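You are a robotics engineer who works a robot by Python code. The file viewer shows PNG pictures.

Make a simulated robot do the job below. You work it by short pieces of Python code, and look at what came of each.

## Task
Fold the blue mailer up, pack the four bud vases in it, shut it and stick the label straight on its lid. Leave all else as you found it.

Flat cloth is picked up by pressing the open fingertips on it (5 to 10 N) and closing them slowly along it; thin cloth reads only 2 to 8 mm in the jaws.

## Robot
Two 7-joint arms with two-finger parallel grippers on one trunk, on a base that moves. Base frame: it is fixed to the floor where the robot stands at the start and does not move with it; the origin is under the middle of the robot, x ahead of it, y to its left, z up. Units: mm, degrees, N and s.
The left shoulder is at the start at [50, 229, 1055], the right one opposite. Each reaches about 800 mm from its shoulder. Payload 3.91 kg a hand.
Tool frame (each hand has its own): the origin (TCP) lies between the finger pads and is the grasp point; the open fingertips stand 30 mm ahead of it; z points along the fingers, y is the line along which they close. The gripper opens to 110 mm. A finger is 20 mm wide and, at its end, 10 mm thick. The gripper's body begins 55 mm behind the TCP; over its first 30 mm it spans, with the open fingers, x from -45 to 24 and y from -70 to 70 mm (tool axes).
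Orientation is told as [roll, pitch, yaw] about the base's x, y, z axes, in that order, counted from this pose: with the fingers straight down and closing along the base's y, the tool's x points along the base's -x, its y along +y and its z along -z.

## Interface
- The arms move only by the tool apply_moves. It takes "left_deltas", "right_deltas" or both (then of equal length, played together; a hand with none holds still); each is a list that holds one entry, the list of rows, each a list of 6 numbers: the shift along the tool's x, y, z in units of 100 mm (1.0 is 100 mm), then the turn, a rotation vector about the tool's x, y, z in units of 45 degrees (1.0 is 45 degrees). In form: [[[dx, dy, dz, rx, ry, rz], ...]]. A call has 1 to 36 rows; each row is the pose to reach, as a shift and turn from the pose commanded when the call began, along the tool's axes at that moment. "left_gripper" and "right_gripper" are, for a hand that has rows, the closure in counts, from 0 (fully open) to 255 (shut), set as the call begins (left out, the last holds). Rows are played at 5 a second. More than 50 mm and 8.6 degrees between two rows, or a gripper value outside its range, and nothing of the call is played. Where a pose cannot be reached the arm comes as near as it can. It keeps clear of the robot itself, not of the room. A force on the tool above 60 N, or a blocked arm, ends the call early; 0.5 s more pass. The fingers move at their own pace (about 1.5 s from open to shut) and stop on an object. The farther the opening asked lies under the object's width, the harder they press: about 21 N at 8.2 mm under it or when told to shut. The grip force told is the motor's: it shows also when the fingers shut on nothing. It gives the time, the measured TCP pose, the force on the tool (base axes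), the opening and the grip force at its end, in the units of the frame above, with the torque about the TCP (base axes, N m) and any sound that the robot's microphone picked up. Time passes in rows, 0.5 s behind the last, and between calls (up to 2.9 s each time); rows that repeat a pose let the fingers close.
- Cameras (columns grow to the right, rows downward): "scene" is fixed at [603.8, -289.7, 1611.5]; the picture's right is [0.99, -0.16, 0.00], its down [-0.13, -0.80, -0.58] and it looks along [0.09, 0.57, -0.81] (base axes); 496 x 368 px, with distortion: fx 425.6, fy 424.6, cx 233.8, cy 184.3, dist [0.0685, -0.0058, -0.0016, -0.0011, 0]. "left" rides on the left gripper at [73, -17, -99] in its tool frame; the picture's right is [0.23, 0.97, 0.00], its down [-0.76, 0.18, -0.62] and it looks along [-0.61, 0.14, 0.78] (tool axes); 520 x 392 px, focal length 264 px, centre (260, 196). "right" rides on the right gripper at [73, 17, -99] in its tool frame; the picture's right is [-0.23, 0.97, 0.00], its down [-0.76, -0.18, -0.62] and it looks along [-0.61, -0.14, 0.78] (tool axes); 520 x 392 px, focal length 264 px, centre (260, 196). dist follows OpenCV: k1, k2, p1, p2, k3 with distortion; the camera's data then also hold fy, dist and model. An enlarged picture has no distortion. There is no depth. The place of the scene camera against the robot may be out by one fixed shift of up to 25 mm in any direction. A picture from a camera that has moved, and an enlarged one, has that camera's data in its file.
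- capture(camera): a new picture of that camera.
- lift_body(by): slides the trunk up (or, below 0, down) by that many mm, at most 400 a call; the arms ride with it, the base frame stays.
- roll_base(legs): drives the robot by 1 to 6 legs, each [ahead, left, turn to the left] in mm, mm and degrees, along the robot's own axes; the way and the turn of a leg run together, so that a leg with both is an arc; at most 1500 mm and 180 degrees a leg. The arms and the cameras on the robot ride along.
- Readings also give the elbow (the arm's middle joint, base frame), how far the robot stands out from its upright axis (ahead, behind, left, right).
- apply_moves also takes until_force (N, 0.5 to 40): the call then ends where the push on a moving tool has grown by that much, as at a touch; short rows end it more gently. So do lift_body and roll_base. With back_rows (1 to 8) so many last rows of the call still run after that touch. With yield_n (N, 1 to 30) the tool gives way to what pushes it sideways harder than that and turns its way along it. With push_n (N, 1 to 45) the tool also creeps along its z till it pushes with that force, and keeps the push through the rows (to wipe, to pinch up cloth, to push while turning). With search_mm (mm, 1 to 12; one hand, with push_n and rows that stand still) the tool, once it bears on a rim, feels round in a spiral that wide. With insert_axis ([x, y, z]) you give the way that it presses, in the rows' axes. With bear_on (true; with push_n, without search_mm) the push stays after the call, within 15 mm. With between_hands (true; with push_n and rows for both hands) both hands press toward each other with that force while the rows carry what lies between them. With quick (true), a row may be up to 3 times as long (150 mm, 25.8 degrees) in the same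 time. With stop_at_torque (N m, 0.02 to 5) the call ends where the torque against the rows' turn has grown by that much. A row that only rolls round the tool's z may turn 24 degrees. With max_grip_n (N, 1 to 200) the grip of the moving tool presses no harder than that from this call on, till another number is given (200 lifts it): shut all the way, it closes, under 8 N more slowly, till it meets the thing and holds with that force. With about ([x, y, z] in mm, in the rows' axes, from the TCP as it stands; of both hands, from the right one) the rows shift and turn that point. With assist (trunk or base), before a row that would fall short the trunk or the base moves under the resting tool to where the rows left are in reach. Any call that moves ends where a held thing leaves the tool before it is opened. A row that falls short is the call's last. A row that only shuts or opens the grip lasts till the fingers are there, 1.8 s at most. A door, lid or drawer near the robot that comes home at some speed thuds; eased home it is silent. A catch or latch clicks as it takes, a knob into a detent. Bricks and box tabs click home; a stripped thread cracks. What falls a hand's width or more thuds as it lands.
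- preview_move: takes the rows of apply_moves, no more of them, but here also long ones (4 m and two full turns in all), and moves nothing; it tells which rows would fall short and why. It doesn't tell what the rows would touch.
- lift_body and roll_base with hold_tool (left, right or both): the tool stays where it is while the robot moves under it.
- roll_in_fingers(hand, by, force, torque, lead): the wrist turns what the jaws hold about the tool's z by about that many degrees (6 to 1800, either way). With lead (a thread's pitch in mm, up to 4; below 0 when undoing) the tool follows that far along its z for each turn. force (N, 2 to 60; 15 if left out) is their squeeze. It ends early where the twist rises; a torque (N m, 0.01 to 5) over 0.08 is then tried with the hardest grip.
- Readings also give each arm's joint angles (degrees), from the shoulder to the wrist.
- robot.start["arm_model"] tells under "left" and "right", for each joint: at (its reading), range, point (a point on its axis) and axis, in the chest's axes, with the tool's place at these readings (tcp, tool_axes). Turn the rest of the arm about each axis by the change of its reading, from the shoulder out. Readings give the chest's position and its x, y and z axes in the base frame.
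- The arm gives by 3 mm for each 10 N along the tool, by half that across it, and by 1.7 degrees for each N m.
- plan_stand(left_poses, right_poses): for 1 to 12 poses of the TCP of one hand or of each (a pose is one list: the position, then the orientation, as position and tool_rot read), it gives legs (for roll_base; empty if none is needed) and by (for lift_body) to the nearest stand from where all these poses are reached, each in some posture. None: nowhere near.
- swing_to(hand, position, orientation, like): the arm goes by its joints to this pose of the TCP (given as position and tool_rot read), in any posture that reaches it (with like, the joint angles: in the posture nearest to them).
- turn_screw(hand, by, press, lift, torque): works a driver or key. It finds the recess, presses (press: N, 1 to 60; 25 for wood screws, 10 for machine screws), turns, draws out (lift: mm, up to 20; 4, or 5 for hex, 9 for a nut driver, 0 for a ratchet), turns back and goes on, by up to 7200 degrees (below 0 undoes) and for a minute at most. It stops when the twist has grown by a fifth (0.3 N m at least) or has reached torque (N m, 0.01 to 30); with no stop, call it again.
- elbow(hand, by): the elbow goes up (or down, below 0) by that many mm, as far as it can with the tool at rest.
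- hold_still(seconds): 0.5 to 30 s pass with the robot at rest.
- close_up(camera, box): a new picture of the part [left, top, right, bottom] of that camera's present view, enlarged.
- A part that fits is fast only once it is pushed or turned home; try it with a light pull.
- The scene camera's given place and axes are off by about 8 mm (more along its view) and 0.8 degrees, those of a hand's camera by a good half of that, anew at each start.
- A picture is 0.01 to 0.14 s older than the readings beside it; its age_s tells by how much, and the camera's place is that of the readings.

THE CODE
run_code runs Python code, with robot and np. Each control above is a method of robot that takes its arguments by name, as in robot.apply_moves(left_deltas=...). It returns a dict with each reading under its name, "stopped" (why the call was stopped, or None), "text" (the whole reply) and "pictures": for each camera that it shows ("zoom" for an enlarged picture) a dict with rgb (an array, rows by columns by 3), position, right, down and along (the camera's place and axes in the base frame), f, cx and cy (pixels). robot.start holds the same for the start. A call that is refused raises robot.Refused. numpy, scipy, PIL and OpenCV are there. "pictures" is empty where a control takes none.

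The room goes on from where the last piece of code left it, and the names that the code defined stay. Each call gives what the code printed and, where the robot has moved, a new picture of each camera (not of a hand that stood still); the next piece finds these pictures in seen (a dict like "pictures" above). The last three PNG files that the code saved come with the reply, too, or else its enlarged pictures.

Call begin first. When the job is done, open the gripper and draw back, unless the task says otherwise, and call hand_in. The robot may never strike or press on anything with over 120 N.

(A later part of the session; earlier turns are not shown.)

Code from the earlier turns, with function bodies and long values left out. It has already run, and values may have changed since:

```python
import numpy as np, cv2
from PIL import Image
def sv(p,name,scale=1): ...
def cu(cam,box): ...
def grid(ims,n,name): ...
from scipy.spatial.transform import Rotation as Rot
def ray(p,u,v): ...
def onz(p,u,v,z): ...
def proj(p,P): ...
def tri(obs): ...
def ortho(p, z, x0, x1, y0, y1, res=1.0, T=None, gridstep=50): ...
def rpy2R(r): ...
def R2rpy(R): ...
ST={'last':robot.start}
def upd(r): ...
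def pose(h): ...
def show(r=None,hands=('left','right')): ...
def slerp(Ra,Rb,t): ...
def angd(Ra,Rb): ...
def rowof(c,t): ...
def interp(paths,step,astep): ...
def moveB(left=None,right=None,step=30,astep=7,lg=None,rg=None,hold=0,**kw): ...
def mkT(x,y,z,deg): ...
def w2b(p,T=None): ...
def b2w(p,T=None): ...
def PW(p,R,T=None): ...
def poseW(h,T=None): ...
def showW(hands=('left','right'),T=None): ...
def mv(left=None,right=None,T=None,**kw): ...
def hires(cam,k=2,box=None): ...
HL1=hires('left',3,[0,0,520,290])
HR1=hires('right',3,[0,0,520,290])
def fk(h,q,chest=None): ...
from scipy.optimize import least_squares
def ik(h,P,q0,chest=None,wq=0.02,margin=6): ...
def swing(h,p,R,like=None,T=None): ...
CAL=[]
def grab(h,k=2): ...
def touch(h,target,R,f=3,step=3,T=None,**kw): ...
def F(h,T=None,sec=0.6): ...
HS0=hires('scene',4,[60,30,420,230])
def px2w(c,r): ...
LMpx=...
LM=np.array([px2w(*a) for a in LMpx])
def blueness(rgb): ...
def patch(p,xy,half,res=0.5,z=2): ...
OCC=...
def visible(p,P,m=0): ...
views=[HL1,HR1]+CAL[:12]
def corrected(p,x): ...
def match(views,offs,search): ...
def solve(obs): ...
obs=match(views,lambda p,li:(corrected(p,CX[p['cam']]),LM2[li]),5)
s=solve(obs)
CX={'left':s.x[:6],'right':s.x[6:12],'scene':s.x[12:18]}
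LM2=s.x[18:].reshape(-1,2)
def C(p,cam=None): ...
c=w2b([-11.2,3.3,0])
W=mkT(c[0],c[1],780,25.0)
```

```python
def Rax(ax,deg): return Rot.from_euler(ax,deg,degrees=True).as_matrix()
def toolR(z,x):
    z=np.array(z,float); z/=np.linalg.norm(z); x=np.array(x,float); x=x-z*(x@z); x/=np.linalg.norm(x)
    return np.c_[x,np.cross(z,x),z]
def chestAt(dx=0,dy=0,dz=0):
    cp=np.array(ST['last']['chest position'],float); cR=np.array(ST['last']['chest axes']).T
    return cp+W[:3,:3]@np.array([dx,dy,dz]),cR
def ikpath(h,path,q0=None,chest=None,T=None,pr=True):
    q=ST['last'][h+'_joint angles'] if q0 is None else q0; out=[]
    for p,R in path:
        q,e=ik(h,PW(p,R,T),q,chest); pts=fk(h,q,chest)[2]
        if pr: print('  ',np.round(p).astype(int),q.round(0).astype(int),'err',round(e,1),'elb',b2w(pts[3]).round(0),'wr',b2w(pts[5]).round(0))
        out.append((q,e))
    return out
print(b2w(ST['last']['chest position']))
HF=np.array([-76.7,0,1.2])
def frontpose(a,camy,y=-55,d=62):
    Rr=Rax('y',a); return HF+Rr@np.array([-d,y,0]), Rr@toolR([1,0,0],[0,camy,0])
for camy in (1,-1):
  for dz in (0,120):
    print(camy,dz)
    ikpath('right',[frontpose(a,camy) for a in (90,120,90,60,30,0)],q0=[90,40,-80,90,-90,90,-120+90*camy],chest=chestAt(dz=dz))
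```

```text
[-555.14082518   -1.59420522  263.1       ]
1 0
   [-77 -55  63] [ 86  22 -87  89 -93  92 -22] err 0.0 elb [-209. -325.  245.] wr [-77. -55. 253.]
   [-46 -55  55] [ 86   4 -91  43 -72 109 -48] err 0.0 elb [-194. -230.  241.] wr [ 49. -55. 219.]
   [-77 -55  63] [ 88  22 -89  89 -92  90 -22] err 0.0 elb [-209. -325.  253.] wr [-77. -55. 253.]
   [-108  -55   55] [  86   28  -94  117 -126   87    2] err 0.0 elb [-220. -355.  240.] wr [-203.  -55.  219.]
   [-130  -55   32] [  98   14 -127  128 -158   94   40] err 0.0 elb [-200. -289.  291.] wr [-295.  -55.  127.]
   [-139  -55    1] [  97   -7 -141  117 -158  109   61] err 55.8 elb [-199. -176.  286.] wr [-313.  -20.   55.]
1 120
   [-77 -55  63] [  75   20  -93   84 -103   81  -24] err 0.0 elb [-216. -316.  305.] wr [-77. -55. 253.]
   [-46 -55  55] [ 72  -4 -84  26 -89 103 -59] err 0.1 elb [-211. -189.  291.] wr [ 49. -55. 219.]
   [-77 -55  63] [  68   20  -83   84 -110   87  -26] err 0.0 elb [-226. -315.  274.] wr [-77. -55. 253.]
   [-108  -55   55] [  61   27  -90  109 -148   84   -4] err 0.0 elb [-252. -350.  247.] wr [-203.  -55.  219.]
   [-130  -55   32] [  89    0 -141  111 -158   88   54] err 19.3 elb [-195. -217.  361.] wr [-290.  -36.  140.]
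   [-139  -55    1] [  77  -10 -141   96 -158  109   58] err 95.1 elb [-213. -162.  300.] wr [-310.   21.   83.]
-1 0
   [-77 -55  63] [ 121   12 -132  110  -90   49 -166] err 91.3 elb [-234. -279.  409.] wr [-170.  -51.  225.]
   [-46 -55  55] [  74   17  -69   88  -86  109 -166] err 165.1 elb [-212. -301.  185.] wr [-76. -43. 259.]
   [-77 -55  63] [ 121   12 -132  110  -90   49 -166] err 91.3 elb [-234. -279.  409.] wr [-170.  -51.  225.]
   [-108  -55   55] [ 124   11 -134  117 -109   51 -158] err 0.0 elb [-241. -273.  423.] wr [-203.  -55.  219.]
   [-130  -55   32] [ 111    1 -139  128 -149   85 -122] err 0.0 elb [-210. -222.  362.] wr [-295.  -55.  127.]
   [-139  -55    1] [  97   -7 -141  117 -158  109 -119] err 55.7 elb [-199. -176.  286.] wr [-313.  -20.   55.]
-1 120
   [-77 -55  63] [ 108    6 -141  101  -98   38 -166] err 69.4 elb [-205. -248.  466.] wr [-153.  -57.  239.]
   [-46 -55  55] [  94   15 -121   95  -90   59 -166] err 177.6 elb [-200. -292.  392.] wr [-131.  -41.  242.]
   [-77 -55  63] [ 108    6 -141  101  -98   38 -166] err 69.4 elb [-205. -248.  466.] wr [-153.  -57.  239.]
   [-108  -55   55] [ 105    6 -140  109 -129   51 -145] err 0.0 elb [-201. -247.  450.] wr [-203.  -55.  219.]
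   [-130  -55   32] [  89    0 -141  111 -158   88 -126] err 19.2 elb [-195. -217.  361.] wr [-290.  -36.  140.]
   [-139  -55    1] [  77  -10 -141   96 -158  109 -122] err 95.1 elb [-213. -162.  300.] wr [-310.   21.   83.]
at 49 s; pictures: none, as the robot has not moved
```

```python
def frontpose(a,camy,y=-55,d=62,skew=0):
    Rr=Rax('y',a); return HF+Rr@np.array([-d,y,0]), Rr@Rax('z',skew)@toolR([1,0,0],[0,camy,0])
for dx,dz,sk in ((0,0,25),(-80,0,0),(-80,0,20),(-40,0,25)):
  for q0 in ([88,22,-89,89,-92,90,-22],):
    print(dx,dz,sk)
    ikpath('right',[frontpose(a,1,skew=sk) for a in (90,120,90,60,30,0)],q0=q0,chest=chestAt(dx=dx,dz=dz))
print('elbow down')
for dx,sk in ((0,25),(-40,25)):
    ikpath('right',[frontpose(a,1,skew=sk) for a in (0,30,60,90,120)],q0=[10,30,-40,110,-100,20,0],chest=chestAt(dx=dx))
```

```text
0 0 25
   [-77 -55  63] [ 79  34 -80  96 -86  73 -31] err 0.0 elb [-240. -387.  214.] wr [ -77. -135.  235.]
   [-46 -55  55] [ 77  17 -76  57 -68  97 -42] err 0.0 elb [-209. -304.  201.] wr [  40. -135.  204.]
   [-77 -55  63] [ 74  33 -74  96 -90  77 -31] err 0.0 elb [-242. -383.  196.] wr [ -77. -135.  235.]
   [-108  -55   55] [  66   42  -75  122 -128   67  -17] err 0.0 elb [-279. -421.  167.] wr [-194. -135.  204.]
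   [-130  -55   32] [ -12  -17   -6  131 -158   65 -114] err 31.1 elb [-545. -138.  -31.] wr [-275. -166.   99.]
   [-139  -55    1] [ -20    1  -20  120 -154   12 -121] err 0.0 elb [-593. -232.  -34.] wr [-311. -135.    1.]
-80 0 0
   [-77 -55  63] [ 88  13 -89  65 -92  90 -38] err 0.0 elb [-277. -279.  254.] wr [-77. -55. 253.]
   [-46 -55  55] [ 87 -11 -94   8 -76 109 -69] err 37.7 elb [-285. -149.  246.] wr [  4. -69. 229.]
   [-77 -55  63] [ 90  13 -92  65 -89  88 -38] err 0.0 elb [-277. -279.  264.] wr [-77. -55. 253.]
   [-108  -55   55] [  88   25  -95  100 -123   78   -9] err 0.0 elb [-294. -340.  250.] wr [-203.  -55.  219.]
   [-130  -55   32] [  98   17 -125  114 -158   79   32] err 0.0 elb [-284. -305.  293.] wr [-295.  -55.  127.]
   [-139  -55    1] [  96   -6 -141  105 -158  103   57] err 56.3 elb [-278. -182.  281.] wr [-330.   -4.   45.]
-80 0 20
   [-77 -55  63] [ 82  22 -80  71 -86  79 -43] err 0.0 elb [-292. -329.  225.] wr [ -77. -120.  242.]
   [-46 -55  55] [ 84  -6 -75   8 -78 106 -67] err 22.2 elb [-279. -179.  238.] wr [  16. -126.  215.]
   [-77 -55  63] [ 77  21 -72  71 -92  84 -43] err 0.0 elb [-294. -324.  203.] wr [ -77. -120.  242.]
   [-108  -55   55] [  68   34  -73  104 -125   68  -27] err 0.0 elb [-332. -386.  169.] wr [-197. -120.  209.]
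   [-130  -55   32] [  59   40  -77  116 -158   58  -19] err 34.2 elb [-366. -413.  139.] wr [-262. -132.  151.]
   [-139  -55    1] [  -8   -7  -15  108 -158   14 -120] err 0.0 elb [-606. -189.  -44.] wr [-317. -120.    1.]
-40 0 25
   [-77 -55  63] [ 79  30 -79  85 -85  74 -37] err 0.0 elb [-269. -366.  215.] wr [ -77. -135.  235.]
   [-46 -55  55] [ 80   7 -74  34 -71 103 -54] err 0.0 elb [-238. -248.  213.] wr [  40. -135.  204.]
   [-77 -55  63] [ 74  29 -71  85 -90  79 -37] err 0.0 elb [-271. -361.  193.] wr [ -77. -135.  235.]
   [-108  -55   55] [  65   39  -72  114 -125   65  -24] err 0.0 elb [-311. -409.  162.] wr [-194. -135.  204.]
   [-130  -55   32] [   6   10  -20  124 -158   62  -80] err 27.6 elb [-495. -279.  -40.] wr [-265. -164.  116.]
   [-139  -55    1] [ -12    2  -20  115 -158   14 -114] err 0.0 elb [-591. -235.  -44.] wr [-311. -135.    1.]
elbow down
   [-139  -55    1] [ -20    3  -21  120 -158   12 -116] err 0.0 elb [-591. -237.  -35.] wr [-311. -135.    1.]
   [-130  -55   32] [ -12  -17   -6  131 -158   65 -114] err 31.1 elb [-545. -138.  -31.] wr [-275. -166.   99.]
   [-108  -55   55] [  21    1  -20  122 -158  104  -63] err 0.0 elb [-373. -228.  -19.] wr [-194. -135.  204.]
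   [-77 -55  63] [  47   13  -31   96 -121  109  -39] err 0.0 elb [-271. -290.   66.] wr [ -77. -135.  235.]
   [-46 -55  55] [ 66  12 -50  57 -90 109 -40] err 0.0 elb [-218. -279.  151.] wr [  40. -135.  204.]
   [-139  -55    1] [ -12    2  -20  115 -158   14 -114] err 0.0 elb [-591. -235.  -44.] wr [-311. -135.    1.]
   [-130  -55   32] [   5   10  -20  124 -158   62  -81] err 27.6 elb [-496. -278.  -40.] wr [-265. -164.  116.]
   [-108  -55   55] [  27    2  -19  114 -156  100  -64] err 0.0 elb [-387. -232.   -5.] wr [-194. -135.  204.]
   [-77 -55  63] [  50    9  -28   85 -125  109  -47] err 0.0 elb [-297. -267.   78.] wr [ -77. -135.  235.]
   [-46 -55  55] [ 74   4 -52  34 -92 109 -53] err 0.0 elb [-242. -236.  189.] wr [  40. -135.  204.]
at 49 s; pictures: none, as the robot has not moved
```

```python
HX,HY,WH=76.7,117.8,78.0
def mir(P): return [(x,-y) for x,y in P]
xb=HX+WH; xl=xb+149.5
PAN={ # name:(parent, hinge point, axis (positive folds up), polygon)
 'floor':(None,None,None,[(-HX,-HY),(HX,-HY),(HX,HY),(-HX,HY)]),
 'fw':('floor',(-HX,0),(0,1),[(-HX,-114.8),(-HX,114.8),(-xb,114.8),(-xb,-114.8)]),
 'bw':('floor',(HX,0),(0,-1),[(HX,-114.8),(HX,114.8),(xb,114.8),(xb,-114.8)]),
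 'lid':('bw',(xb,0),(0,-1),[(xb,-107),(xb,107),(xl,107),(xl,-107)]),
 'tuck':('lid',(xl,0),(0,-1),[(xl,-101.5),(xl,101.5),(358,101.5),(371,95),(376,82),(376,-82),(371,-95),(358,-101.5)])}
earb=[(80,114.8),(80,184),(84,187.5),(137,187.5),(149.5,161),(152.5,114.8)]
wing=[(158,106.8),(160,122),(173,141),(195,160),(220,176),(273,176),(298,106.8)]
for s,n in ((1,'l'),(-1,'r')):
    m=(lambda P:P) if s>0 else mir
    PAN['eb'+n]=('bw',(0,114.8*s),(s,0),m(earb))
    PAN['ef'+n]=('fw',(0,114.8*s),(s,0),m([(-x,y) for x,y in earb]))
    PAN['w'+n]=('lid',(0,106.8*s),(s,0),m(wing))
    PAN['s'+n]=('floor',(0,HY*s),(s,0),m([(-78.5,HY),(78.5,HY),(78.5,196.7),(-78.5,196.7)]))
    PAN['t'+n]=('s'+n,(0,196.7*s),(s,0),m([(-74,196.7),(74,196.7),(74,203.2),(-74,203.2)]))
    PAN['i'+n]=('t'+n,(0,203.2*s),(s,0),m([(-74,203.2),(74,203.2),(71.5,279.3),(-71.5,279.3)]))
ANG={k:0. for k in PAN}
def panT(n,A):
    par,hp,ax,_=PAN[n]
    if par is None: return np.eye(4)
    R=Rot.from_rotvec(np.array([ax[0],ax[1],0.])*np.radians(A.get(n,0))).as_matrix(); c=np.array([hp[0],hp[1],1.2])
    T=np.eye(4); T[:3,:3]=R; T[:3,3]=c-R@c
    return panT(par,A)@T
def panpt(n,A,x,y,off=0): return w2b([x,y,1.2+off],panT(n,A))
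def panpoly(n,A): return w2b(np.c_[np.array(PAN[n][3]),np.full(len(PAN[n][3]),1.2)],panT(n,A))
def handboxes(h,o):
    s=1 if h=='right' else -1; o=o/2
    return {'f+':([-10,o,3],[10,o+10,30]),'f-':([-10,-o-10,3],[10,-o,30]),'F+':([-11,o,-55],[11,o+15,3]),'F-':([-11,-o-15,-55],[11,-o,3]),
            'body':([-45,-70,-85],[24,70,-55]),'body2':([-45,-50,-135],[35,50,-85]),'cam':([35,17*s-25,-130],[95,17*s+25,-85]),'wrist':([-45,-50,-235],[45,50,-135])}
def boxedges(lo,hi):
    c=np.array([[x,y,z] for x in(lo[0],hi[0]) for y in (lo[1],hi[1]) for z in (lo[2],hi[2])],float)
    return [(c[i],c[j]) for i in range(8) for j in range(i+1,8) if bin(i^j).count('1')==1]
def drawline(im,p,a,b,col,sc=1):
    uv=proj(p,np.array([a,b]))
    if np.abs(uv).max()<9000: cv2.line(im,tuple((uv[0]*sc*16).astype(int)),tuple((uv[1]*sc*16).astype(int)),col,1,cv2.LINE_AA,4)
def overlay(p,A=None,T=None,hands=(),sc=1,only=None):
    im=np.ascontiguousarray(p['rgb']).astype(np.uint8).copy()
    if sc!=1: im=cv2.resize(im,None,fx=sc,fy=sc,interpolation=cv2.INTER_CUBIC)
    if A is not None:
        for n in (only or PAN):
            P=w2b(panpoly(n,A),B if T is None else T)
            for i in range(len(P)): drawline(im,p,P[i-1],P[i],(255,255,0),sc)
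    for h in hands:
        pp,R=pose(h)
        for n,(lo,hi) in handboxes(h,ST['last'][h+'_opening']).items():
            for a,b in boxedges(lo,hi): drawline(im,p,R@a+pp,R@b+pp,(255,0,255),sc)
    return im
B=W.copy()
def zoom(cam,box):
    p=cu(cam,[int(x) for x in box]); p['cam']=cam; return C(p)
def zoomat(cam,P,half,T=None):
    # enlarged picture round a point given in frame T, half-width in mm
    p0=robot.capture(camera=cam)['pictures'][cam]; p0['cam']=cam; p0=C(p0); Pb=w2b(P,T)
    uv=proj(p0,Pb); d=(Pb-p0['position'])@p0['along']; Wd,Hd=(496,368) if cam=='scene' else (520,392)
    hw=min(half*p0['f']/d,Wd/2); hh=hw*Hd/Wd
    u=np.clip(uv[0],hw,Wd-hw); v=np.clip(uv[1],hh,Hd-hh)
    return zoom(cam,[u-hw,v-hh,u+hw,v+hh])
def save(im,name='a.png'): Image.fromarray(np.ascontiguousarray(im)).save(name)
mv(right=[([-150,-260,150],toolR([0.6,0.6,-0.5],[-0.7,0.7,0]))],rg=255,hold=3); showW(('right',))
p=zoomat('scene',poseW('right')[0]-80*poseW('right')[1][:,2],200)
save(np.hstack([overlay(p,sc=1.6),overlay(p,ANG,hands=('right',),sc=1.6)]))
```

```text
t 51.4 stopped None
  right [-150.2 -257.5  151.8] [ 59.6  -0.1 -45. ] F [-0.  -0.1 -0.3] open 0.1 g 16.5 J [82, 96, -86, 133, -78, 28, -106] elb [-513. -537.  267.]
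at 51 s; pictures: scene, right, a.png
```

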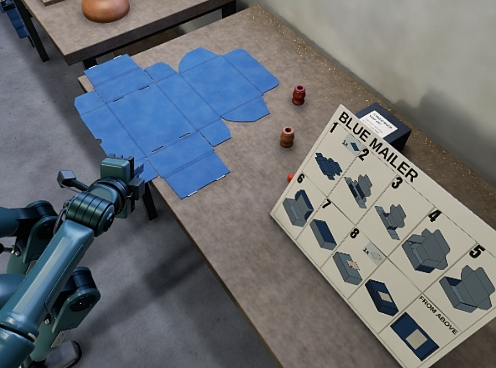

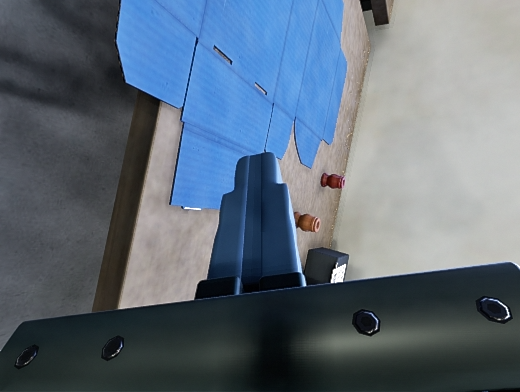

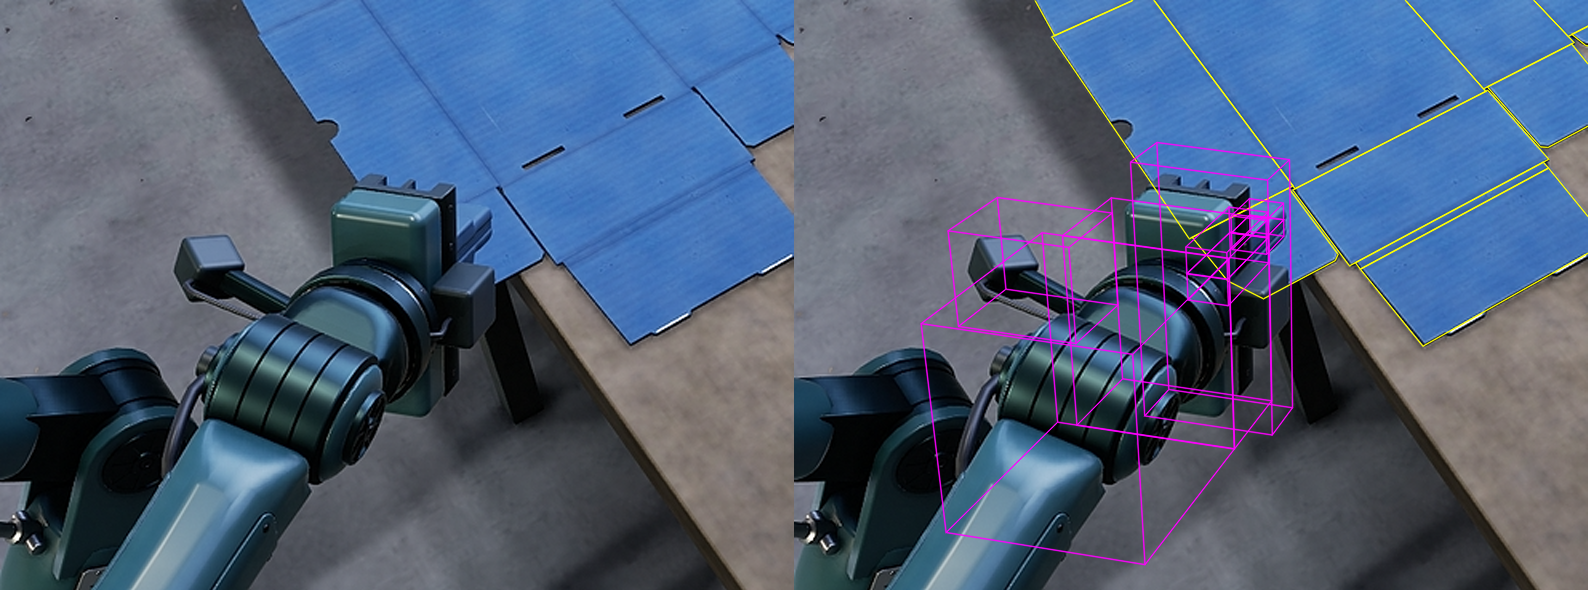

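```python
def handboxes(h,o):
    s=1 if h=='right' else -1; o=max(o,0)/2
    return {'tip+':([-10,o,10],[10,o+10,30]),'tip-':([-10,-o-10,10],[10,-o,30]),'fin+':([-11,o,-55],[11,o+15,10]),'fin-':([-11,-o-15,-55],[11,-o,10]),
            'body':([-24,-70,-115],[24,70,-55]),'block':([-45,-32,-102],[-24,32,-56]),'cam':([58,17*s-20,-132],[102,17*s+20,-88]),'brk':([30,17*s-20,-155],[75,17*s+10,-115]),'wrist':([-47,-50,-235],[47,50,-115])}
from matplotlib.path import Path as MPath
```

```text
Traceback (most recent call last):
  File "code22", line 6, in <module>
    from matplotlib.path import Path as MPath
ModuleNotFoundError: No module named 'matplotlib'
at 51 s; pictures: none, as the robot has not moved
```

```python
def samp(poly,st=5):
    P=np.array(poly,float); out=[]
    for i in range(len(P)):
        n=max(1,int(np.linalg.norm(P[i]-P[i-1])/2.5)); out+=[P[i-1]+(P[i]-P[i-1])*k/n for k in range(n)]
    for x in np.arange(P[:,0].min(),P[:,0].max(),st):
        for y in np.arange(P[:,1].min(),P[:,1].max(),st):
            if cv2.pointPolygonTest(P.astype(np.float32),(float(x),float(y)),False)>0: out.append([x,y])
    out=np.array(out); return np.c_[out,np.full(len(out),1.2)]
SAMP={n:samp(v[3]) for n,v in PAN.items()}
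def sdbox(P,lo,hi):
    c=(np.array(lo)+hi)/2; e=(np.array(hi)-lo)/2; q=np.abs(P-c)-e
    return np.linalg.norm(np.maximum(q,0),axis=1)+np.minimum(q.max(1),0)
def clear(h,p,R,o,A,thr=10,skip=()):
    # p,R in box frame
    if np.shape(R)==(3,): R=rpy2R(R)
    p=np.array(p,float); res={}; hb=handboxes(h,o)
    for n in PAN:
        if n in skip: continue
        P=(w2b(SAMP[n],panT(n,A))-p)@R
        for k,(lo,hi) in hb.items():
            d=sdbox(P,lo,hi).min()-1.2
            if d<thr: res[k+':'+n]=round(float(d),1)
    for k,(lo,hi) in hb.items():
        c=np.array([[x,y,z] for x in(lo[0],hi[0]) for y in (lo[1],hi[1]) for z in (lo[2],hi[2])])@R.T+p
        cw=b2w(w2b(c,B)); m=(cw[:,0]>-106)&(cw[:,1]<268)
        if m.any() and cw[m,2].min()<thr: res[k+':table']=round(float(cw[m,2].min()),1)
    return res
def hh(pl,Rl,ol,pr,Rr,orr):
    if np.shape(Rl)==(3,): Rl=rpy2R(Rl)
    if np.shape(Rr)==(3,): Rr=rpy2R(Rr)
    best=(1e9,)
    for k,(lo,hi) in handboxes('left',ol).items():
        g=np.stack(np.meshgrid(*[np.linspace(lo[i],hi[i],7) for i in range(3)]),-1).reshape(-1,3)@Rl.T+pl
        P=(g-pr)@Rr
        for k2,(lo2,hi2) in handboxes('right',orr).items():
            d=sdbox(P,lo2,hi2).min()
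            if d<best[0]: best=(round(float(d),1),k,k2)
    return best
def dirz(az,el): return np.array([np.cos(np.radians(el))*np.cos(np.radians(az)),np.cos(np.radians(el))*np.sin(np.radians(az)),-np.sin(np.radians(el))])
def tipat(c,R): return np.array(c,float)-20*R[:,2]
Rp=toolR(dirz(35,25),[-0.57,0.82,0])
def fwpush(a,y=-45,r=54):
    return tipat(panpt('fw',{'fw':a},-HX-r,y,-13),Rp),Rp
path=[fwpush(a) for a in (-25,-10,0,20,40,60,80,90,110)]
for (p,R),a in zip(path,(0,0,0,20,40,60,80,90,110)): print(a,p.round(0),clear('right',p,R,0,{'fw':a}),hh(np.array([10,50,32]),[0,0,0],0,p,R,0))
ikpath('right',path)
```

```text
0 [-135.  -55.  -25.] {'fin+:fw': -4.5, 'fin-:fw': 8.7, 'body:fw': 4.6, 'block:fw': -1.8, 'block:efr': -2.5, 'tip+:table': -28.6} (111.4, 'cam', 'body')
0 [-142.  -55.  -13.] {'tip+:fw': 7.7, 'fin+:fw': -8.5, 'fin-:fw': 1.7, 'block:fw': 9.0, 'block:efr': 8.2} (110.8, 'cam', 'body')
0 [-146.  -55.   -3.] {'tip+:fw': -1.4, 'tip-:fw': 7.6, 'fin+:fw': -7.5, 'fin-:fw': -3.9} (109.7, 'cam', 'body')
20 [-147.  -55.   16.] {'tip+:fw': -0.8, 'tip-:fw': 8.6, 'fin+:fw': -8.0, 'fin-:fw': 4.6} (105.8, 'cam', 'body')
40 [-141.  -55.   34.] {'tip+:fw': -1.1, 'tip-:fw': 6.9, 'fin+:fw': -2.2, 'fin-:fw': 9.3} (99.9, 'cam', 'body')
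60 [-130.  -55.   50.] {'tip+:fw': -2.0, 'tip-:fw': 3.0, 'fin+:fw': -0.2} (85.0, 'cam', 'fin+')
80 [-114.  -55.   61.] {'tip+:fw': -2.0, 'tip-:fw': 0.7, 'fin+:fw': 5.1} (72.8, 'cam', 'fin+')
90 [-105.  -55.   64.] {'tip+:fw': -3.0, 'tip-:fw': 0.2, 'fin+:fw': 7.8} (69.3, 'cam', 'fin+')
110 [-85. -55.  65.] {'tip+:fw': -1.4, 'tip-:fw': -1.4} (53.9, 'body', 'tip+')
   [-135  -55  -25] [ -14   -6  -12  125 -158   55 -122] err 0.2 elb [-559. -192.  -40.] wr [-276. -154.   55.]
   [-142  -55  -13] [ -16  -17   -7  128 -158   61 -133] err 0.4 elb [-569. -138.  -26.] wr [-283. -155.   67.]
   [-146  -55   -3] [ -16  -17   -8  129 -158   62 -132] err 2.4 elb [-569. -137.  -26.] wr [-286. -156.   75.]
   [-147  -55   16] [ -15  -17   -8  132 -158   65 -131] err 6.5 elb [-561. -137.  -28.] wr [-287. -160.   92.]
   [-141  -55   34] [ -10  -10  -10  133 -158   67 -121] err 9.8 elb [-540. -174.  -40.] wr [-279. -164.  110.]
   [-130  -55   50] [  -3    2  -15  133 -158   67 -107] err 10.6 elb [-501. -234.  -47.] wr [-266. -165.  127.]
   [-114  -55   61] [   5   11  -21  131 -158   66  -94] err 8.6 elb [-459. -282.  -40.] wr [-250. -163.  140.]
   [-105  -55   64] [   8   14  -23  129 -158   65  -90] err 7.0 elb [-442. -297.  -34.] wr [-241. -161.  144.]
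   [-85 -55  65] [  13   17  -26  126 -158   63  -85] err 3.6 elb [-418. -312.  -24.] wr [-224. -158.  146.]
at 51 s; pictures: none, as the robot has not moved
```

```python
for dx,dz,sk in ((0,0,20),(0,60,20),(-60,0,15)):
    print(dx,dz,sk)
    ikpath('right',[frontpose(a,-1,y=-50,d=60,skew=sk) for a in (90,120,90,60,30,0)]+[frontpose(0,-1,y=-50,d=120,skew=sk)],q0=[88,22,-89,89,88,-90,-22],chest=chestAt(dx=dx,dz=dz))
print(clear('right',*frontpose(0,-1,y=-50,d=62,skew=20),30,{}))
```

```text
0 0 20
   [-77 -50  61] [ 81  31 -82  95  92 -76 -28] err 0.0 elb [-231. -372.  222.] wr [ -77. -115.  240.]
   [-47 -50  53] [  78   14  -77   54  110 -100  -43] err 0.0 elb [-204. -287.  206.] wr [  43. -115.  208.]
   [-77 -50  61] [ 76  30 -76  95  88 -80 -28] err 0.0 elb [-233. -369.  202.] wr [ -77. -115.  240.]
   [-107  -50   53] [ 69  38 -78 121  50 -72 -12] err 0.0 elb [-264. -406.  174.] wr [-196. -115.  208.]
   [-129  -50   31] [ 54  40 -87 132  -3 -71  -2] err 0.0 elb [-301. -415.  118.] wr [-283. -115.  121.]
   [-137  -50    1] [  46   38 -101  119  -55  -72   13] err 0.0 elb [-323. -405.   81.] wr [-315. -115.    1.]
   [-197  -50    1] [  40   38 -105  126  -61  -78    9] err 0.0 elb [-343. -407.   65.] wr [-375. -115.    1.]
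0 60 20
   [-77 -50  61] [ 76  31 -85  93  87 -70 -30] err 0.0 elb [-235. -370.  256.] wr [ -77. -115.  240.]
   [-47 -50  53] [ 73  12 -79  50 107 -96 -48] err 0.0 elb [-209. -277.  239.] wr [  43. -115.  208.]
   [-77 -50  61] [ 70  30 -78  93  83 -75 -30] err 0.0 elb [-240. -367.  232.] wr [ -77. -115.  240.]
   [-107  -50   53] [ 60  38 -79 118  41 -67 -14] err 0.0 elb [-279. -404.  198.] wr [-196. -115.  208.]
   [-129  -50   31] [ 44  40 -86 124 -13 -64  -2] err 0.0 elb [-327. -411.  143.] wr [-283. -115.  121.]
   [-137  -50    1] [ 38  35 -99 108 -63 -68  20] err 0.0 elb [-343. -393.  113.] wr [-315. -115.    1.]
   [-197  -50    1] [  33   36 -103  114  -69  -74   17] err 0.0 elb [-366. -398.  101.] wr [-375. -115.    1.]
-60 0 15
   [-77 -50  61] [ 83  22 -83  76  92 -81 -37] err 0.0 elb [-271. -328.  232.] wr [-77. -99. 245.]
   [-47 -50  53] [  85   -8  -78    8  100 -108  -66] err 11.1 elb [-261. -167.  238.] wr [  32. -103.  215.]
   [-77 -50  61] [ 78  21 -74  76  85 -86 -37] err 0.0 elb [-273. -323.  206.] wr [-77. -99. 245.]
   [-107  -50   53] [ 70  32 -76 108  51 -74 -20] err 0.0 elb [-305. -378.  175.] wr [-198.  -99.  212.]
   [-129  -50   31] [ 57  36 -83 121   2 -70  -6] err 0.0 elb [-342. -395.  121.] wr [-288.  -99.  123.]
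   [-137  -50    1] [ 48  34 -96 110 -49 -70  14] err 0.0 elb [-365. -385.   82.] wr [-320.  -99.    1.]
   [-197  -50    1] [ 43  35 -99 119 -54 -77  10] err 0.0 elb [-384. -392.   69.] wr [-380.  -99.    1.]
{}
at 51 s; pictures: none, as the robot has not moved
```

```python
def og(mm): return int(round(255*(1-mm/110)))
Ra=frontpose(45,-1,skew=25)[1]
mv(right=[([-180,-260,230],poseW('right')[1])])
q,e=ik('right',PW([-180,-230,220],Ra),[60,40,-80,125,20,-70,-5]); print(q.round(0),e)
r=swing('right',[-180,-230,220],Ra,like=q); showW(('right',))
p0,Rg=frontpose(0,-1,y=-50,d=64,skew=20)
pre=p0-60*Rg[:,2]
r=mv(right=[([-200,-130,90],slerp(Ra,Rg,0.5)),(pre,Rg)],rg=og(40),step=25,astep=5,hold=3); showW(('right',))
p=zoomat('scene',[-120,-50,0],200)
save(overlay(p,ANG,hands=('right',),sc=1.6))
```

```text
[ 78.  87. -55. 138.  92. -60. -46.] 17.606571957161652
t 56.6 stopped None
  right [-178.9 -229.9  220.1] [-47.9 -17.1 108.4] F [-0.9 -0.1 -0.3] open 0.1 g 16.4 J [78, 89, -56, 143, 87, -57, -41] elb [-481. -540.  266.]
t 57.3 stopped None
  right [-180.2 -225.9  214. ] [-48.6 -17.1 108.6] F [-0.8  0.2  0.1] open 39.9 g 0.0 J [78, 89, -57, 144, 85, -56, -40] elb [-480. -540.  266.]
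at 57 s; pictures: scene, right, a.png
```

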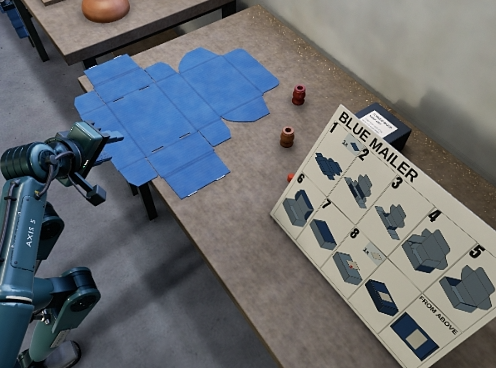

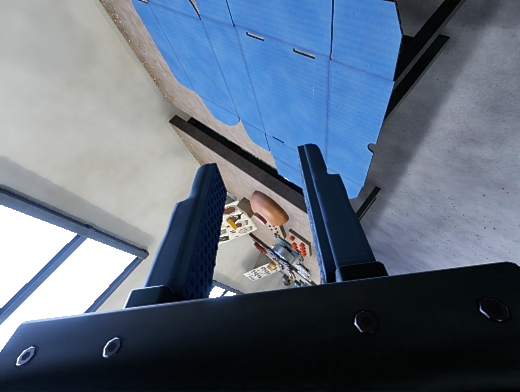

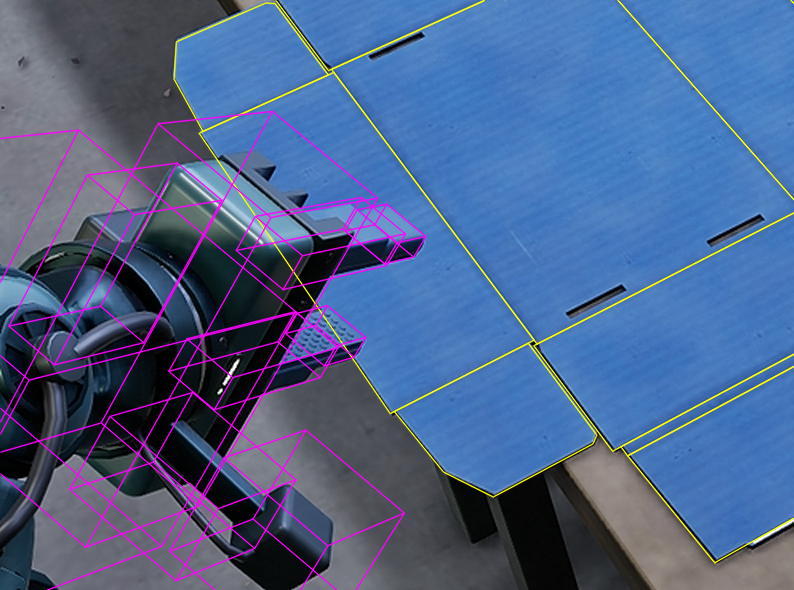

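```python
print(r['text']); print([k for k in r])
```

```text
clock: 57.3
left_position: [232.9, 717.9, 1029.7]
left_tool_rot: [0.1, -0.4, 25.0]
left_force: [-0.9, 0.2, 0.2]
left_ft_torque: [0.01, 0.0, 0.02]
left_opening: 110.0
left_grasp_force: 0.0
left_joint angles: [113.5, 58.1, -82.7, 114.0, -66.9, 108.9, -119.6]
left_elbow: [-7.5, 868.7, 1116.4]
right_position: [440.6, 292.4, 994.0]
right_tool_rot: [-48.6, -17.1, 133.6]
right_force: [-0.8, -0.1, 0.1]
right_ft_torque: [0.0, -0.01, -0.01]
right_opening: 39.9
right_grasp_force: 0.0
right_joint angles: [77.5, 89.3, -57.1, 143.7, 84.8, -55.7, -39.8]
right_elbow: [301.4, -119.4, 1046.1]
right hand out of reach, approached as far as the arm can: row 1 (row 1: joint 4 at its end (1 is at the shoulder); short by 17.0 mm and 2.0 degrees)
right joints allow a turn about the tool's z of: [210.0, -130.0]
trunk travel left (down, up): [-259.0, 244.0]
robot x, y, heading: [5.0, 334.7, 25.4]
stands out: [418.0, 295.0, 546.0, 601.0]
chest position: [5.4, 337.0, 1039.5]
chest axes: [[0.9044, 0.4266, 0.0], [-0.4266, 0.9044, 0.0], [0.0, 0.0, 1.0]]
['stopped', 'text', 'clock', 'left_position', 'left_tool_rot', 'left_force', 'left_ft_torque', 'left_opening', 'left_grasp_force', 'left_joint angles', 'left_elbow', 'right_position', 'right_tool_rot', 'right_force', 'right_ft_torque', 'right_opening', 'right_grasp_force', 'right_joint angles', 'right_elbow', 'right hand out of reach, approached as far as the arm can', "right joints allow a turn about the tool's z of", 'trunk travel left (down, up)', 'robot x, y, heading', 'stands out', 'chest position', 'chest axes', 'pictures']
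at 57 s; pictures: none, as the robot has not moved
```

```python
NORMAL=set(robot.start.keys())|{"right joints allow a turn about the tool's z of","left joints allow a turn about the tool's z of"}
def upd(r):
    if 'left_position' in r: ST['last']=r
    keys=[k for k in NORMAL]
    ex=[l for l in r['text'].split('\n') if l.strip() and l.split(':')[0] not in keys]
    ST['extra']=ex
    if ex: print('  !!',' | '.join(ex)[:600])
    return r
def moveB(left=None,right=None,step=30,astep=7,lg=None,rg=None,hold=0,**kw):
    paths={}
    if left is not None: paths['left']=[(np.array(a,float),b) for a,b in left]
    if right is not None: paths['right']=[(np.array(a,float),b) for a,b in right]
    rows=interp(paths,step,astep)
    for h in rows: rows[h]+= [rows[h][-1]]*hold
    n=len(next(iter(rows.values()))); cur={h:pose(h) for h in rows}
    for i in range(0,n,36):
        a=dict(kw)
        for h in rows:
            a[h+'_deltas']=[[ [float(x) for x in rowof(cur[h],t)] for t in rows[h][i:i+36]]]
            cur[h]=rows[h][i:i+36][-1]
        if lg is not None: a['left_gripper']=int(lg)
        if rg is not None: a['right_gripper']=int(rg)
        r=upd(robot.apply_moves(**a))
        if any('out of reach' in k for k in r): raise RuntimeError('fell short')
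        if r['stopped']: break
    return r
r=mv(right=[([-150,-130,170],Ra),([-190,-90,70],slerp(Ra,Rg,0.6)),(pre,Rg)],rg=og(40),step=25,astep=5,hold=3); showW(('right',))
r=mv(right=[(pre,Rg)],hold=2); showW(('right',))
p=zoomat('scene',[-120,-50,0],200)
save(overlay(p,ANG,hands=('right',),sc=1.6))
```

```text
!! right hand out of reach, approached as far as the arm can: row 6 (row 6: joint 4 at its end (1 is at the shoulder); short by 10.0 mm and 2.0 degrees)
Traceback (most recent call last):
  File "code27", line 28, in <module>
    r=mv(right=[([-150,-130,170],Ra),([-190,-90,70],slerp(Ra,Rg,0.6)),(pre,Rg)],rg=og(40),step=25,astep=5,hold=3); showW(('right',))
  File "code9", line 23, in mv
    return moveB(f(left),f(right),**kw)
  File "code27", line 25, in moveB
    if any('out of reach' in k for k in r): raise RuntimeError('fell short')
                                            ^^^^^^^^^^^^^^^^^^^^^^^^^^^^^^^^
RuntimeError: fell short
at 59 s; pictures: scene, right
```

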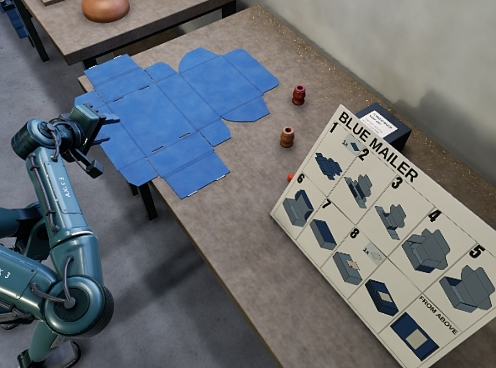

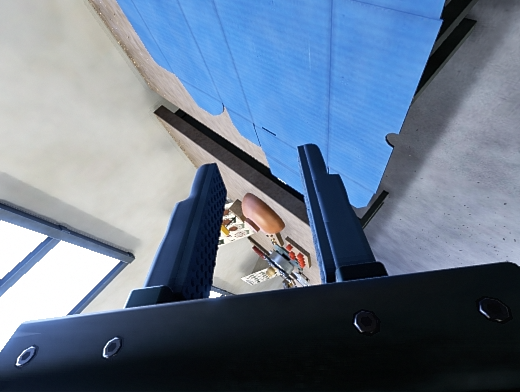

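```python
showW(); print(ST['last']['chest position'])
r=upd(robot.lift_body(by=100)); showW(); print(r['chest position'])
Rn=frontpose(65,-1,skew=20)[1]
r=mv(right=[([-130,-100,150],Rn)],step=25,astep=5); showW(('right',))
r=mv(right=[([-175,-80,60],slerp(Ra,Rg,0.5)),(pre,Rg)],step=20,astep=5,hold=3); showW(('right',))
r=mv(right=[(pre,Rg)],hold=2); showW(('right',))
p=zoomat('scene',[-120,-50,0],200)
save(overlay(p,ANG,hands=('right',),sc=1.6))
```

```text
t 58.7 stopped None
  left [-188.7  247.4  249.8] [ 0.1 -0.4 -0. ] F [ 0.4 -0.2  0.6] open 110.0 g 0.1 J [114, 58, -82, 114, -66, 109, -120] elb [-340.  482.  331.]
  right [-151.7 -127.5  162.2] [-50.4 -16.3 108.6] F [0.3 0.1 0.9] open 39.9 g 0.1 J [71, 61, -63, 144, 52, -69, -17] elb [-343. -492.  211.]
[5.4, 337.4, 1036.0]
t 60.4 stopped None
  left [-187.3  247.3  349.9] [ 0.1 -0.4 -0. ] F [ 0.1 -0.9  0. ] open 110.0 g 0.1 J [114, 58, -83, 114, -67, 109, -120] elb [-344.  481.  434.]
  right [-151.8 -126.1  261.7] [-50.1 -16.5 108.5] F [ 0.6 -0.7 -0.3] open 39.9 g 0.1 J [70, 61, -63, 144, 52, -69, -17] elb [-343. -494.  308.]
[4.5, 336.9, 1137.9]
t 62.0 stopped None
  right [-129.7 -100.8  150.6] [-26.1 -18.2  98.9] F [-0.6 -0.1 -0.1] open 39.9 g 0.1 J [64, 48, -71, 126, 58, -73, -19] elb [-303. -449.  270.]
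  !! left_mean force: [-0.15, 0.05, -0.04] | right_mean force: [-0.23, -0.42, -0.01]
t 65.4 stopped None
  right [-196.8  -69.9    1.7] [-90.6   0.2 109.6] F [ 0.5 -0.1 -0.9] open 39.9 g 0.1 J [20, 38, -90, 107, -79, -65, 22] elb [-419. -410.  120.]
  !! left_mean force: [0.23, -0.19, -0.09] | right_mean force: [-0.49, -0.23, -0.33]
t 66.1 stopped None
  right [-197.   -69.2    0.3] [-89.6   0.  110.3] F [ 0.6  0.4 -0.5] open 39.9 g 0.1 J [20, 39, -90, 108, -78, -64, 22] elb [-417. -407.  118.]
at 66 s; pictures: scene, right, left, a.png
```

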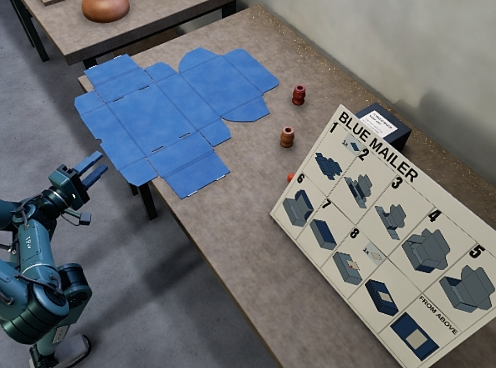

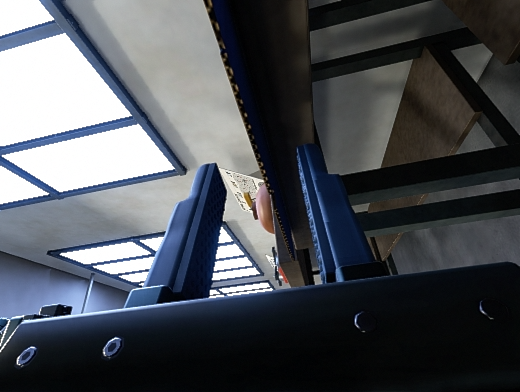

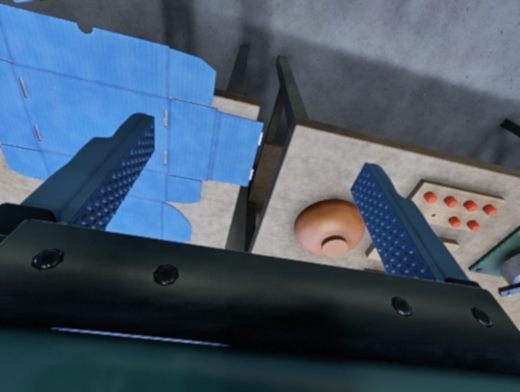

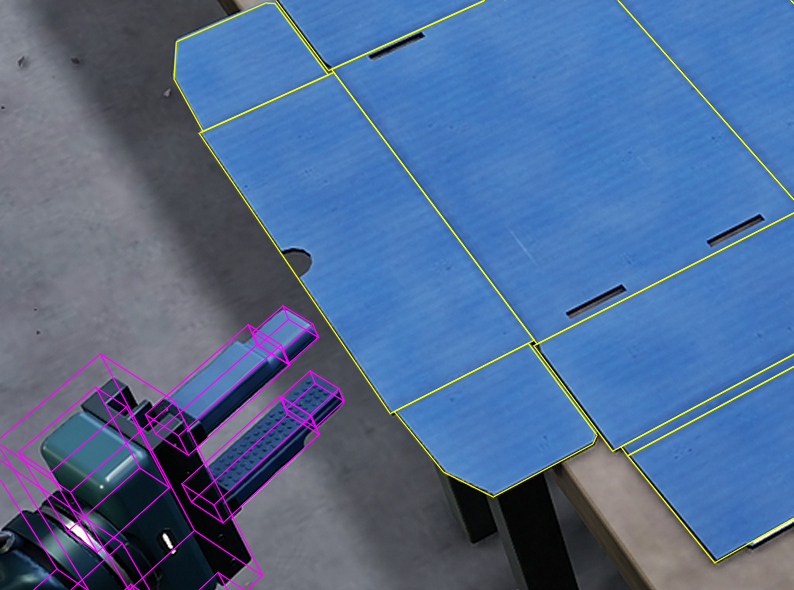

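```python
NORMAL|={'left_mean force','right_mean force'}
def FT(h,sec=1.0,T=None):
    T=B if T is None else T
    r=upd(robot.hold_still(seconds=sec)); f=np.array(r.get(h+'_mean force',r[h+'_force']))@T[:3,:3]; t=np.array(r[h+'_ft_torque'])@T[:3,:3]
    return f.round(2),t.round(3)
r=mv(right=[(p0,Rg)],step=10,hold=2,until_force=6); showW(('right',))
print(FT('right'))
r=mv(right=[(p0,Rg)],rg=255,max_grip_n=15,hold=7); showW(('right',)); print(FT('right'))
for a in (10,20,40):
    prev=globals().get('aa',0)
    r=mv(right=[frontpose(x,-1,y=-50,d=64,skew=20) for x in np.arange(prev+2.5,a+.1,2.5)],hold=1); aa=a
    f,t=FT('right'); pp=poseW('right')[0]
    print(a,pp.round(1),f,t,'M hinge',(t+np.cross((pp-HF)/1000,f)).round(3))
p=zoomat('scene',[0,0,0],330)
save(overlay(p,{'fw':40},sc=2))
```

```text
t 69.1 stopped None
  right [-141.9  -52.2    1.9] [-90.1  -0.3 110.1] F [ 0.  -0.4 -0.6] open 39.9 g 0.0 J [26, 34, -87, 101, -73, -60, 23] elb [-386. -384.  117.]
(array([ 0.04,  0.07, -0.23]), array([0.044, 0.024, 0.02 ]))
t 72.2 stopped None
  right [-138.4  -50.4    1. ] [-90.2   0.2 109.7] F [-0.4 -0.2  1.8] open 2.7 g 12.4 J [25, 33, -87, 100, -73, -60, 22] elb [-386. -381.  115.]
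(array([-0.33, -0.75,  2.35]), array([ 0.054, -0.025, -0.03 ]))
10 [-140.6  -49.2   12.2] [-0.34 -0.39  0.42] [-0.004 -0.197 -0.07 ] M hinge [-0.02  -0.174 -0.062]
20 [-136.3  -47.7   23.2] [-0.18 -0.35  1.52] [-0.013 -0.358  0.   ] M hinge [-0.078 -0.271  0.012]
40 [-126.6  -52.5   43.3] [0.24 0.03 1.65] [-0.102 -0.361 -0.02 ] M hinge [-0.19  -0.269 -0.009]
at 81 s; pictures: scene, right, a.png
```

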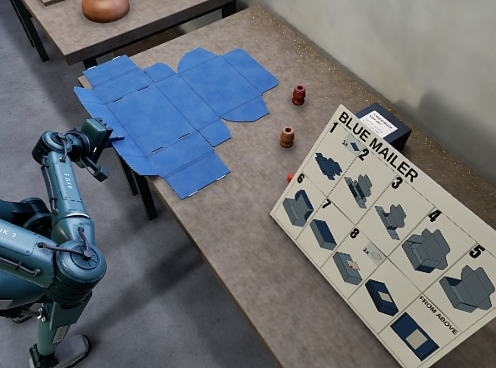

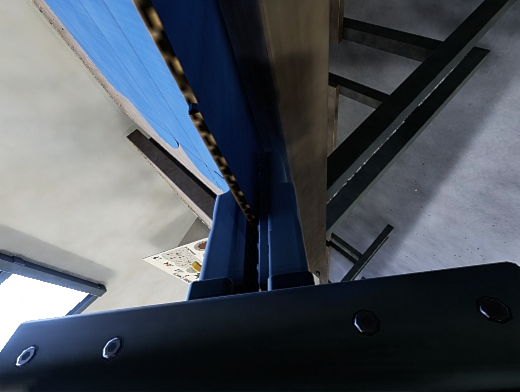

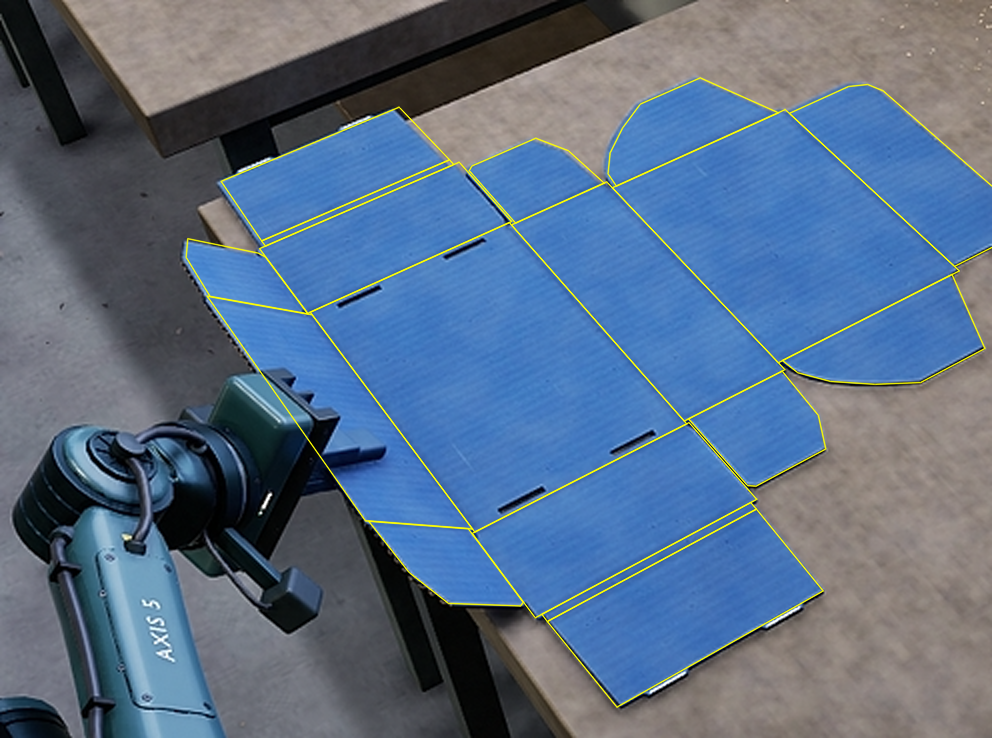

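```python
CMD={}
def cmd(h): return CMD.get(h) or pose(h)
def resync(): CMD.clear()
def interp(paths,step,astep):
    hs=list(paths); n=len(paths[hs[0]]); out={h:[] for h in hs}; cur={h:cmd(h) for h in hs}
    for i in range(n):
        k=1
        for h in hs:
            t=paths[h][i]; k=max(k,int(np.ceil(np.linalg.norm(t[0]-cur[h][0])/step-1e-6)),int(np.ceil(angd(cur[h][1],t[1])/astep-1e-6)))
        for h in hs:
            t=paths[h][i]
            for j in range(1,k+1): out[h].append((cur[h][0]+(t[0]-cur[h][0])*j/k, slerp(cur[h][1],t[1],j/k)))
            cur[h]=t
    return out
def unloaded(h):
    r=ST['last']; p,R=pose(h); f=R.T@np.array(r.get(h+'_mean force',r[h+'_force'])); t=np.array(r[h+'_ft_torque'])
    return p-R@(f*np.array([.15,.15,.3])), Rot.from_rotvec(-np.radians(1.7)*t).as_matrix()@R
def moveB(left=None,right=None,step=30,astep=7,lg=None,rg=None,hold=0,alpha=0.3,**kw):
    paths={}
    if left is not None: paths['left']=[(np.array(a,float),b) for a,b in left]
    if right is not None: paths['right']=[(np.array(a,float),b) for a,b in right]
    rows=interp(paths,step,astep)
    for h in rows: rows[h]+= [rows[h][-1]]*hold
    n=len(next(iter(rows.values())))
    for i in range(0,n,36):
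        a=dict(kw)
        for h in rows: a[h+'_deltas']=[[ [float(x) for x in rowof(cmd(h),t)] for t in rows[h][i:i+36]]]
        if lg is not None: a['left_gripper']=int(lg)
        if rg is not None: a['right_gripper']=int(rg)
        r=upd(robot.apply_moves(**a))
        short=any('out of reach' in k for k in r)
        for h in rows:
            t=rows[h][i:i+36][-1]; u=unloaded(h)
            if r['stopped'] or short or 'push_n' in kw or 'yield_n' in kw or np.linalg.norm(u[0]-t[0])>6: CMD[h]=u
            else:
                al=alpha if i+36>=n else 0
                CMD[h]=(t[0]+al*(u[0]-t[0]),slerp(t[1],u[1],al))
        if short: raise RuntimeError('fell short')
        if r['stopped']: break
    return r
def fwto(a):
    global aa
    n=int(np.ceil(abs(a-aa)/3)); r=mv(right=[frontpose(x,-1,y=-50,d=64.5,skew=20) for x in np.linspace(aa,a,n+1)[1:]],hold=1); aa=a
    f,t=FT('right'); pp,R=poseW('right')
    print(a,'true',round(np.degrees(np.arctan2(R[0,1],R[2,1]))%180,1),pp.round(1),f,t,'M hinge',(t+np.cross((pp-HF)/1000,f)).round(3))
for a in (65,90,105,98,92): fwto(a)
showW(('right',))
p=zoomat('scene',[0,0,0],330)
save(overlay(p,{'fw':92},sc=2))
```

```text
65 true 65.0 [-104.8  -49.4   58. ] [ 0.62 -0.06  0.97] [-0.14  -0.277  0.02 ] M hinge [-0.184 -0.214  0.052]
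90 true 89.9 [-76.7 -49.7  64.1] [ 1.03 -0.24  1.06] [-0.239 -0.253  0.04 ] M hinge [-0.277 -0.188  0.091]
105 true 105.0 [-59.7 -49.8  62.1] [0.28 0.24 1.28] [-0.152 -0.161  0.02 ] M hinge [-0.23  -0.166  0.038]
98 true 98.0 [-67.  -50.1  64.8] [-0.28 -0.06  0.17] [ 0.012 -0.116 -0.01 ] M hinge [ 0.007 -0.135 -0.025]
92 true 92.0 [-73.3 -50.7  64.8] [-0.25 -0.11 -0.18] [-0.053 -0.042 -0.04 ] M hinge [-0.037 -0.057 -0.053]
t 94.4 stopped None
  right [-73.3 -50.7  64.8] [  2.1 -19.9  89.3] F [-0.4  0.2  0. ] open 2.7 g 12.4 J [62, 27, -72, 88, 78, -78, -34] elb [-249. -354.  235.]
at 94 s; pictures: scene, right, a.png
```

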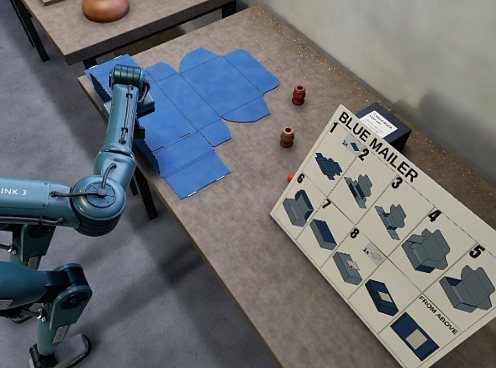

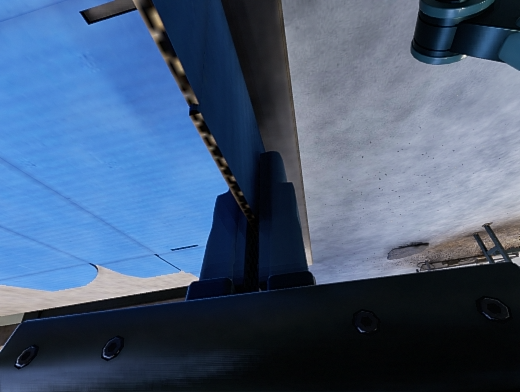

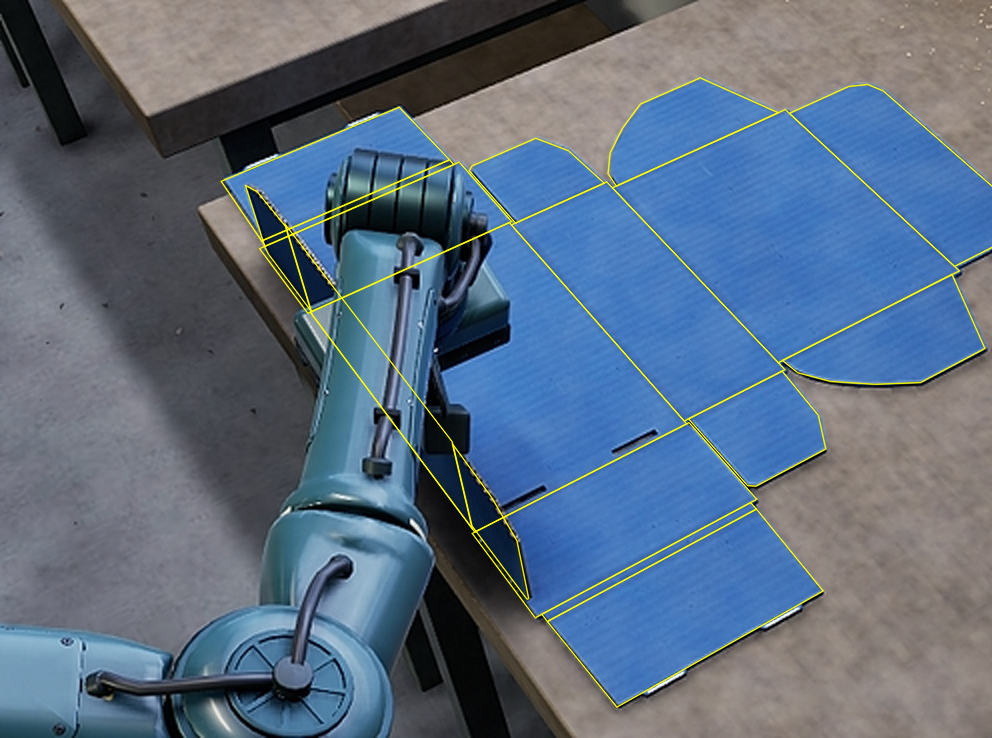

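```python
fwto(88)
pp,R=frontpose(88,-1,y=-50,d=64.5,skew=20)
mv(right=[(pp,R)],rg=og(35),hold=4)
mv(right=[(pp-75*R[:,2],R),([-110,-230,170],R)],hold=2); showW()
p=zoomat('scene',[-77,-60,40],200)
save(overlay(p,{'fw':87},sc=2))
hs=C(HS0); 
a=C(CAL[0]); b=C(hires('scene',3,[0,0,165,122]))
save(np.hstack([cv2.resize(b['rgb'],None,fx=1,fy=1)[:369,:496],a['rgb'][100:469,500:1000]]),'b.png')
```

```text
88 true 88.2 [-79.1 -49.9  65. ] [0.18 0.3  0.5 ] [ 0.007 -0.103  0.03 ] M hinge [-0.037 -0.09   0.038]
t 100.0 stopped None
  left [-187.4  247.4  350. ] [-0.  -0.4  0. ] F [-0.4  0.2  0.7] open 110.0 g 0.1 J [114, 58, -83, 114, -67, 109, -120] elb [-346.  482.  437.]
  right [-110.  -229.7  169.5] [ -1.9 -19.9  90.6] F [0.3 0.3 0. ] open 34.9 g 0.1 J [64, 59, -59, 107, 92, -86, -45] elb [-341. -486.  289.]
at 100 s; pictures: scene, right, a.png, b.png
```

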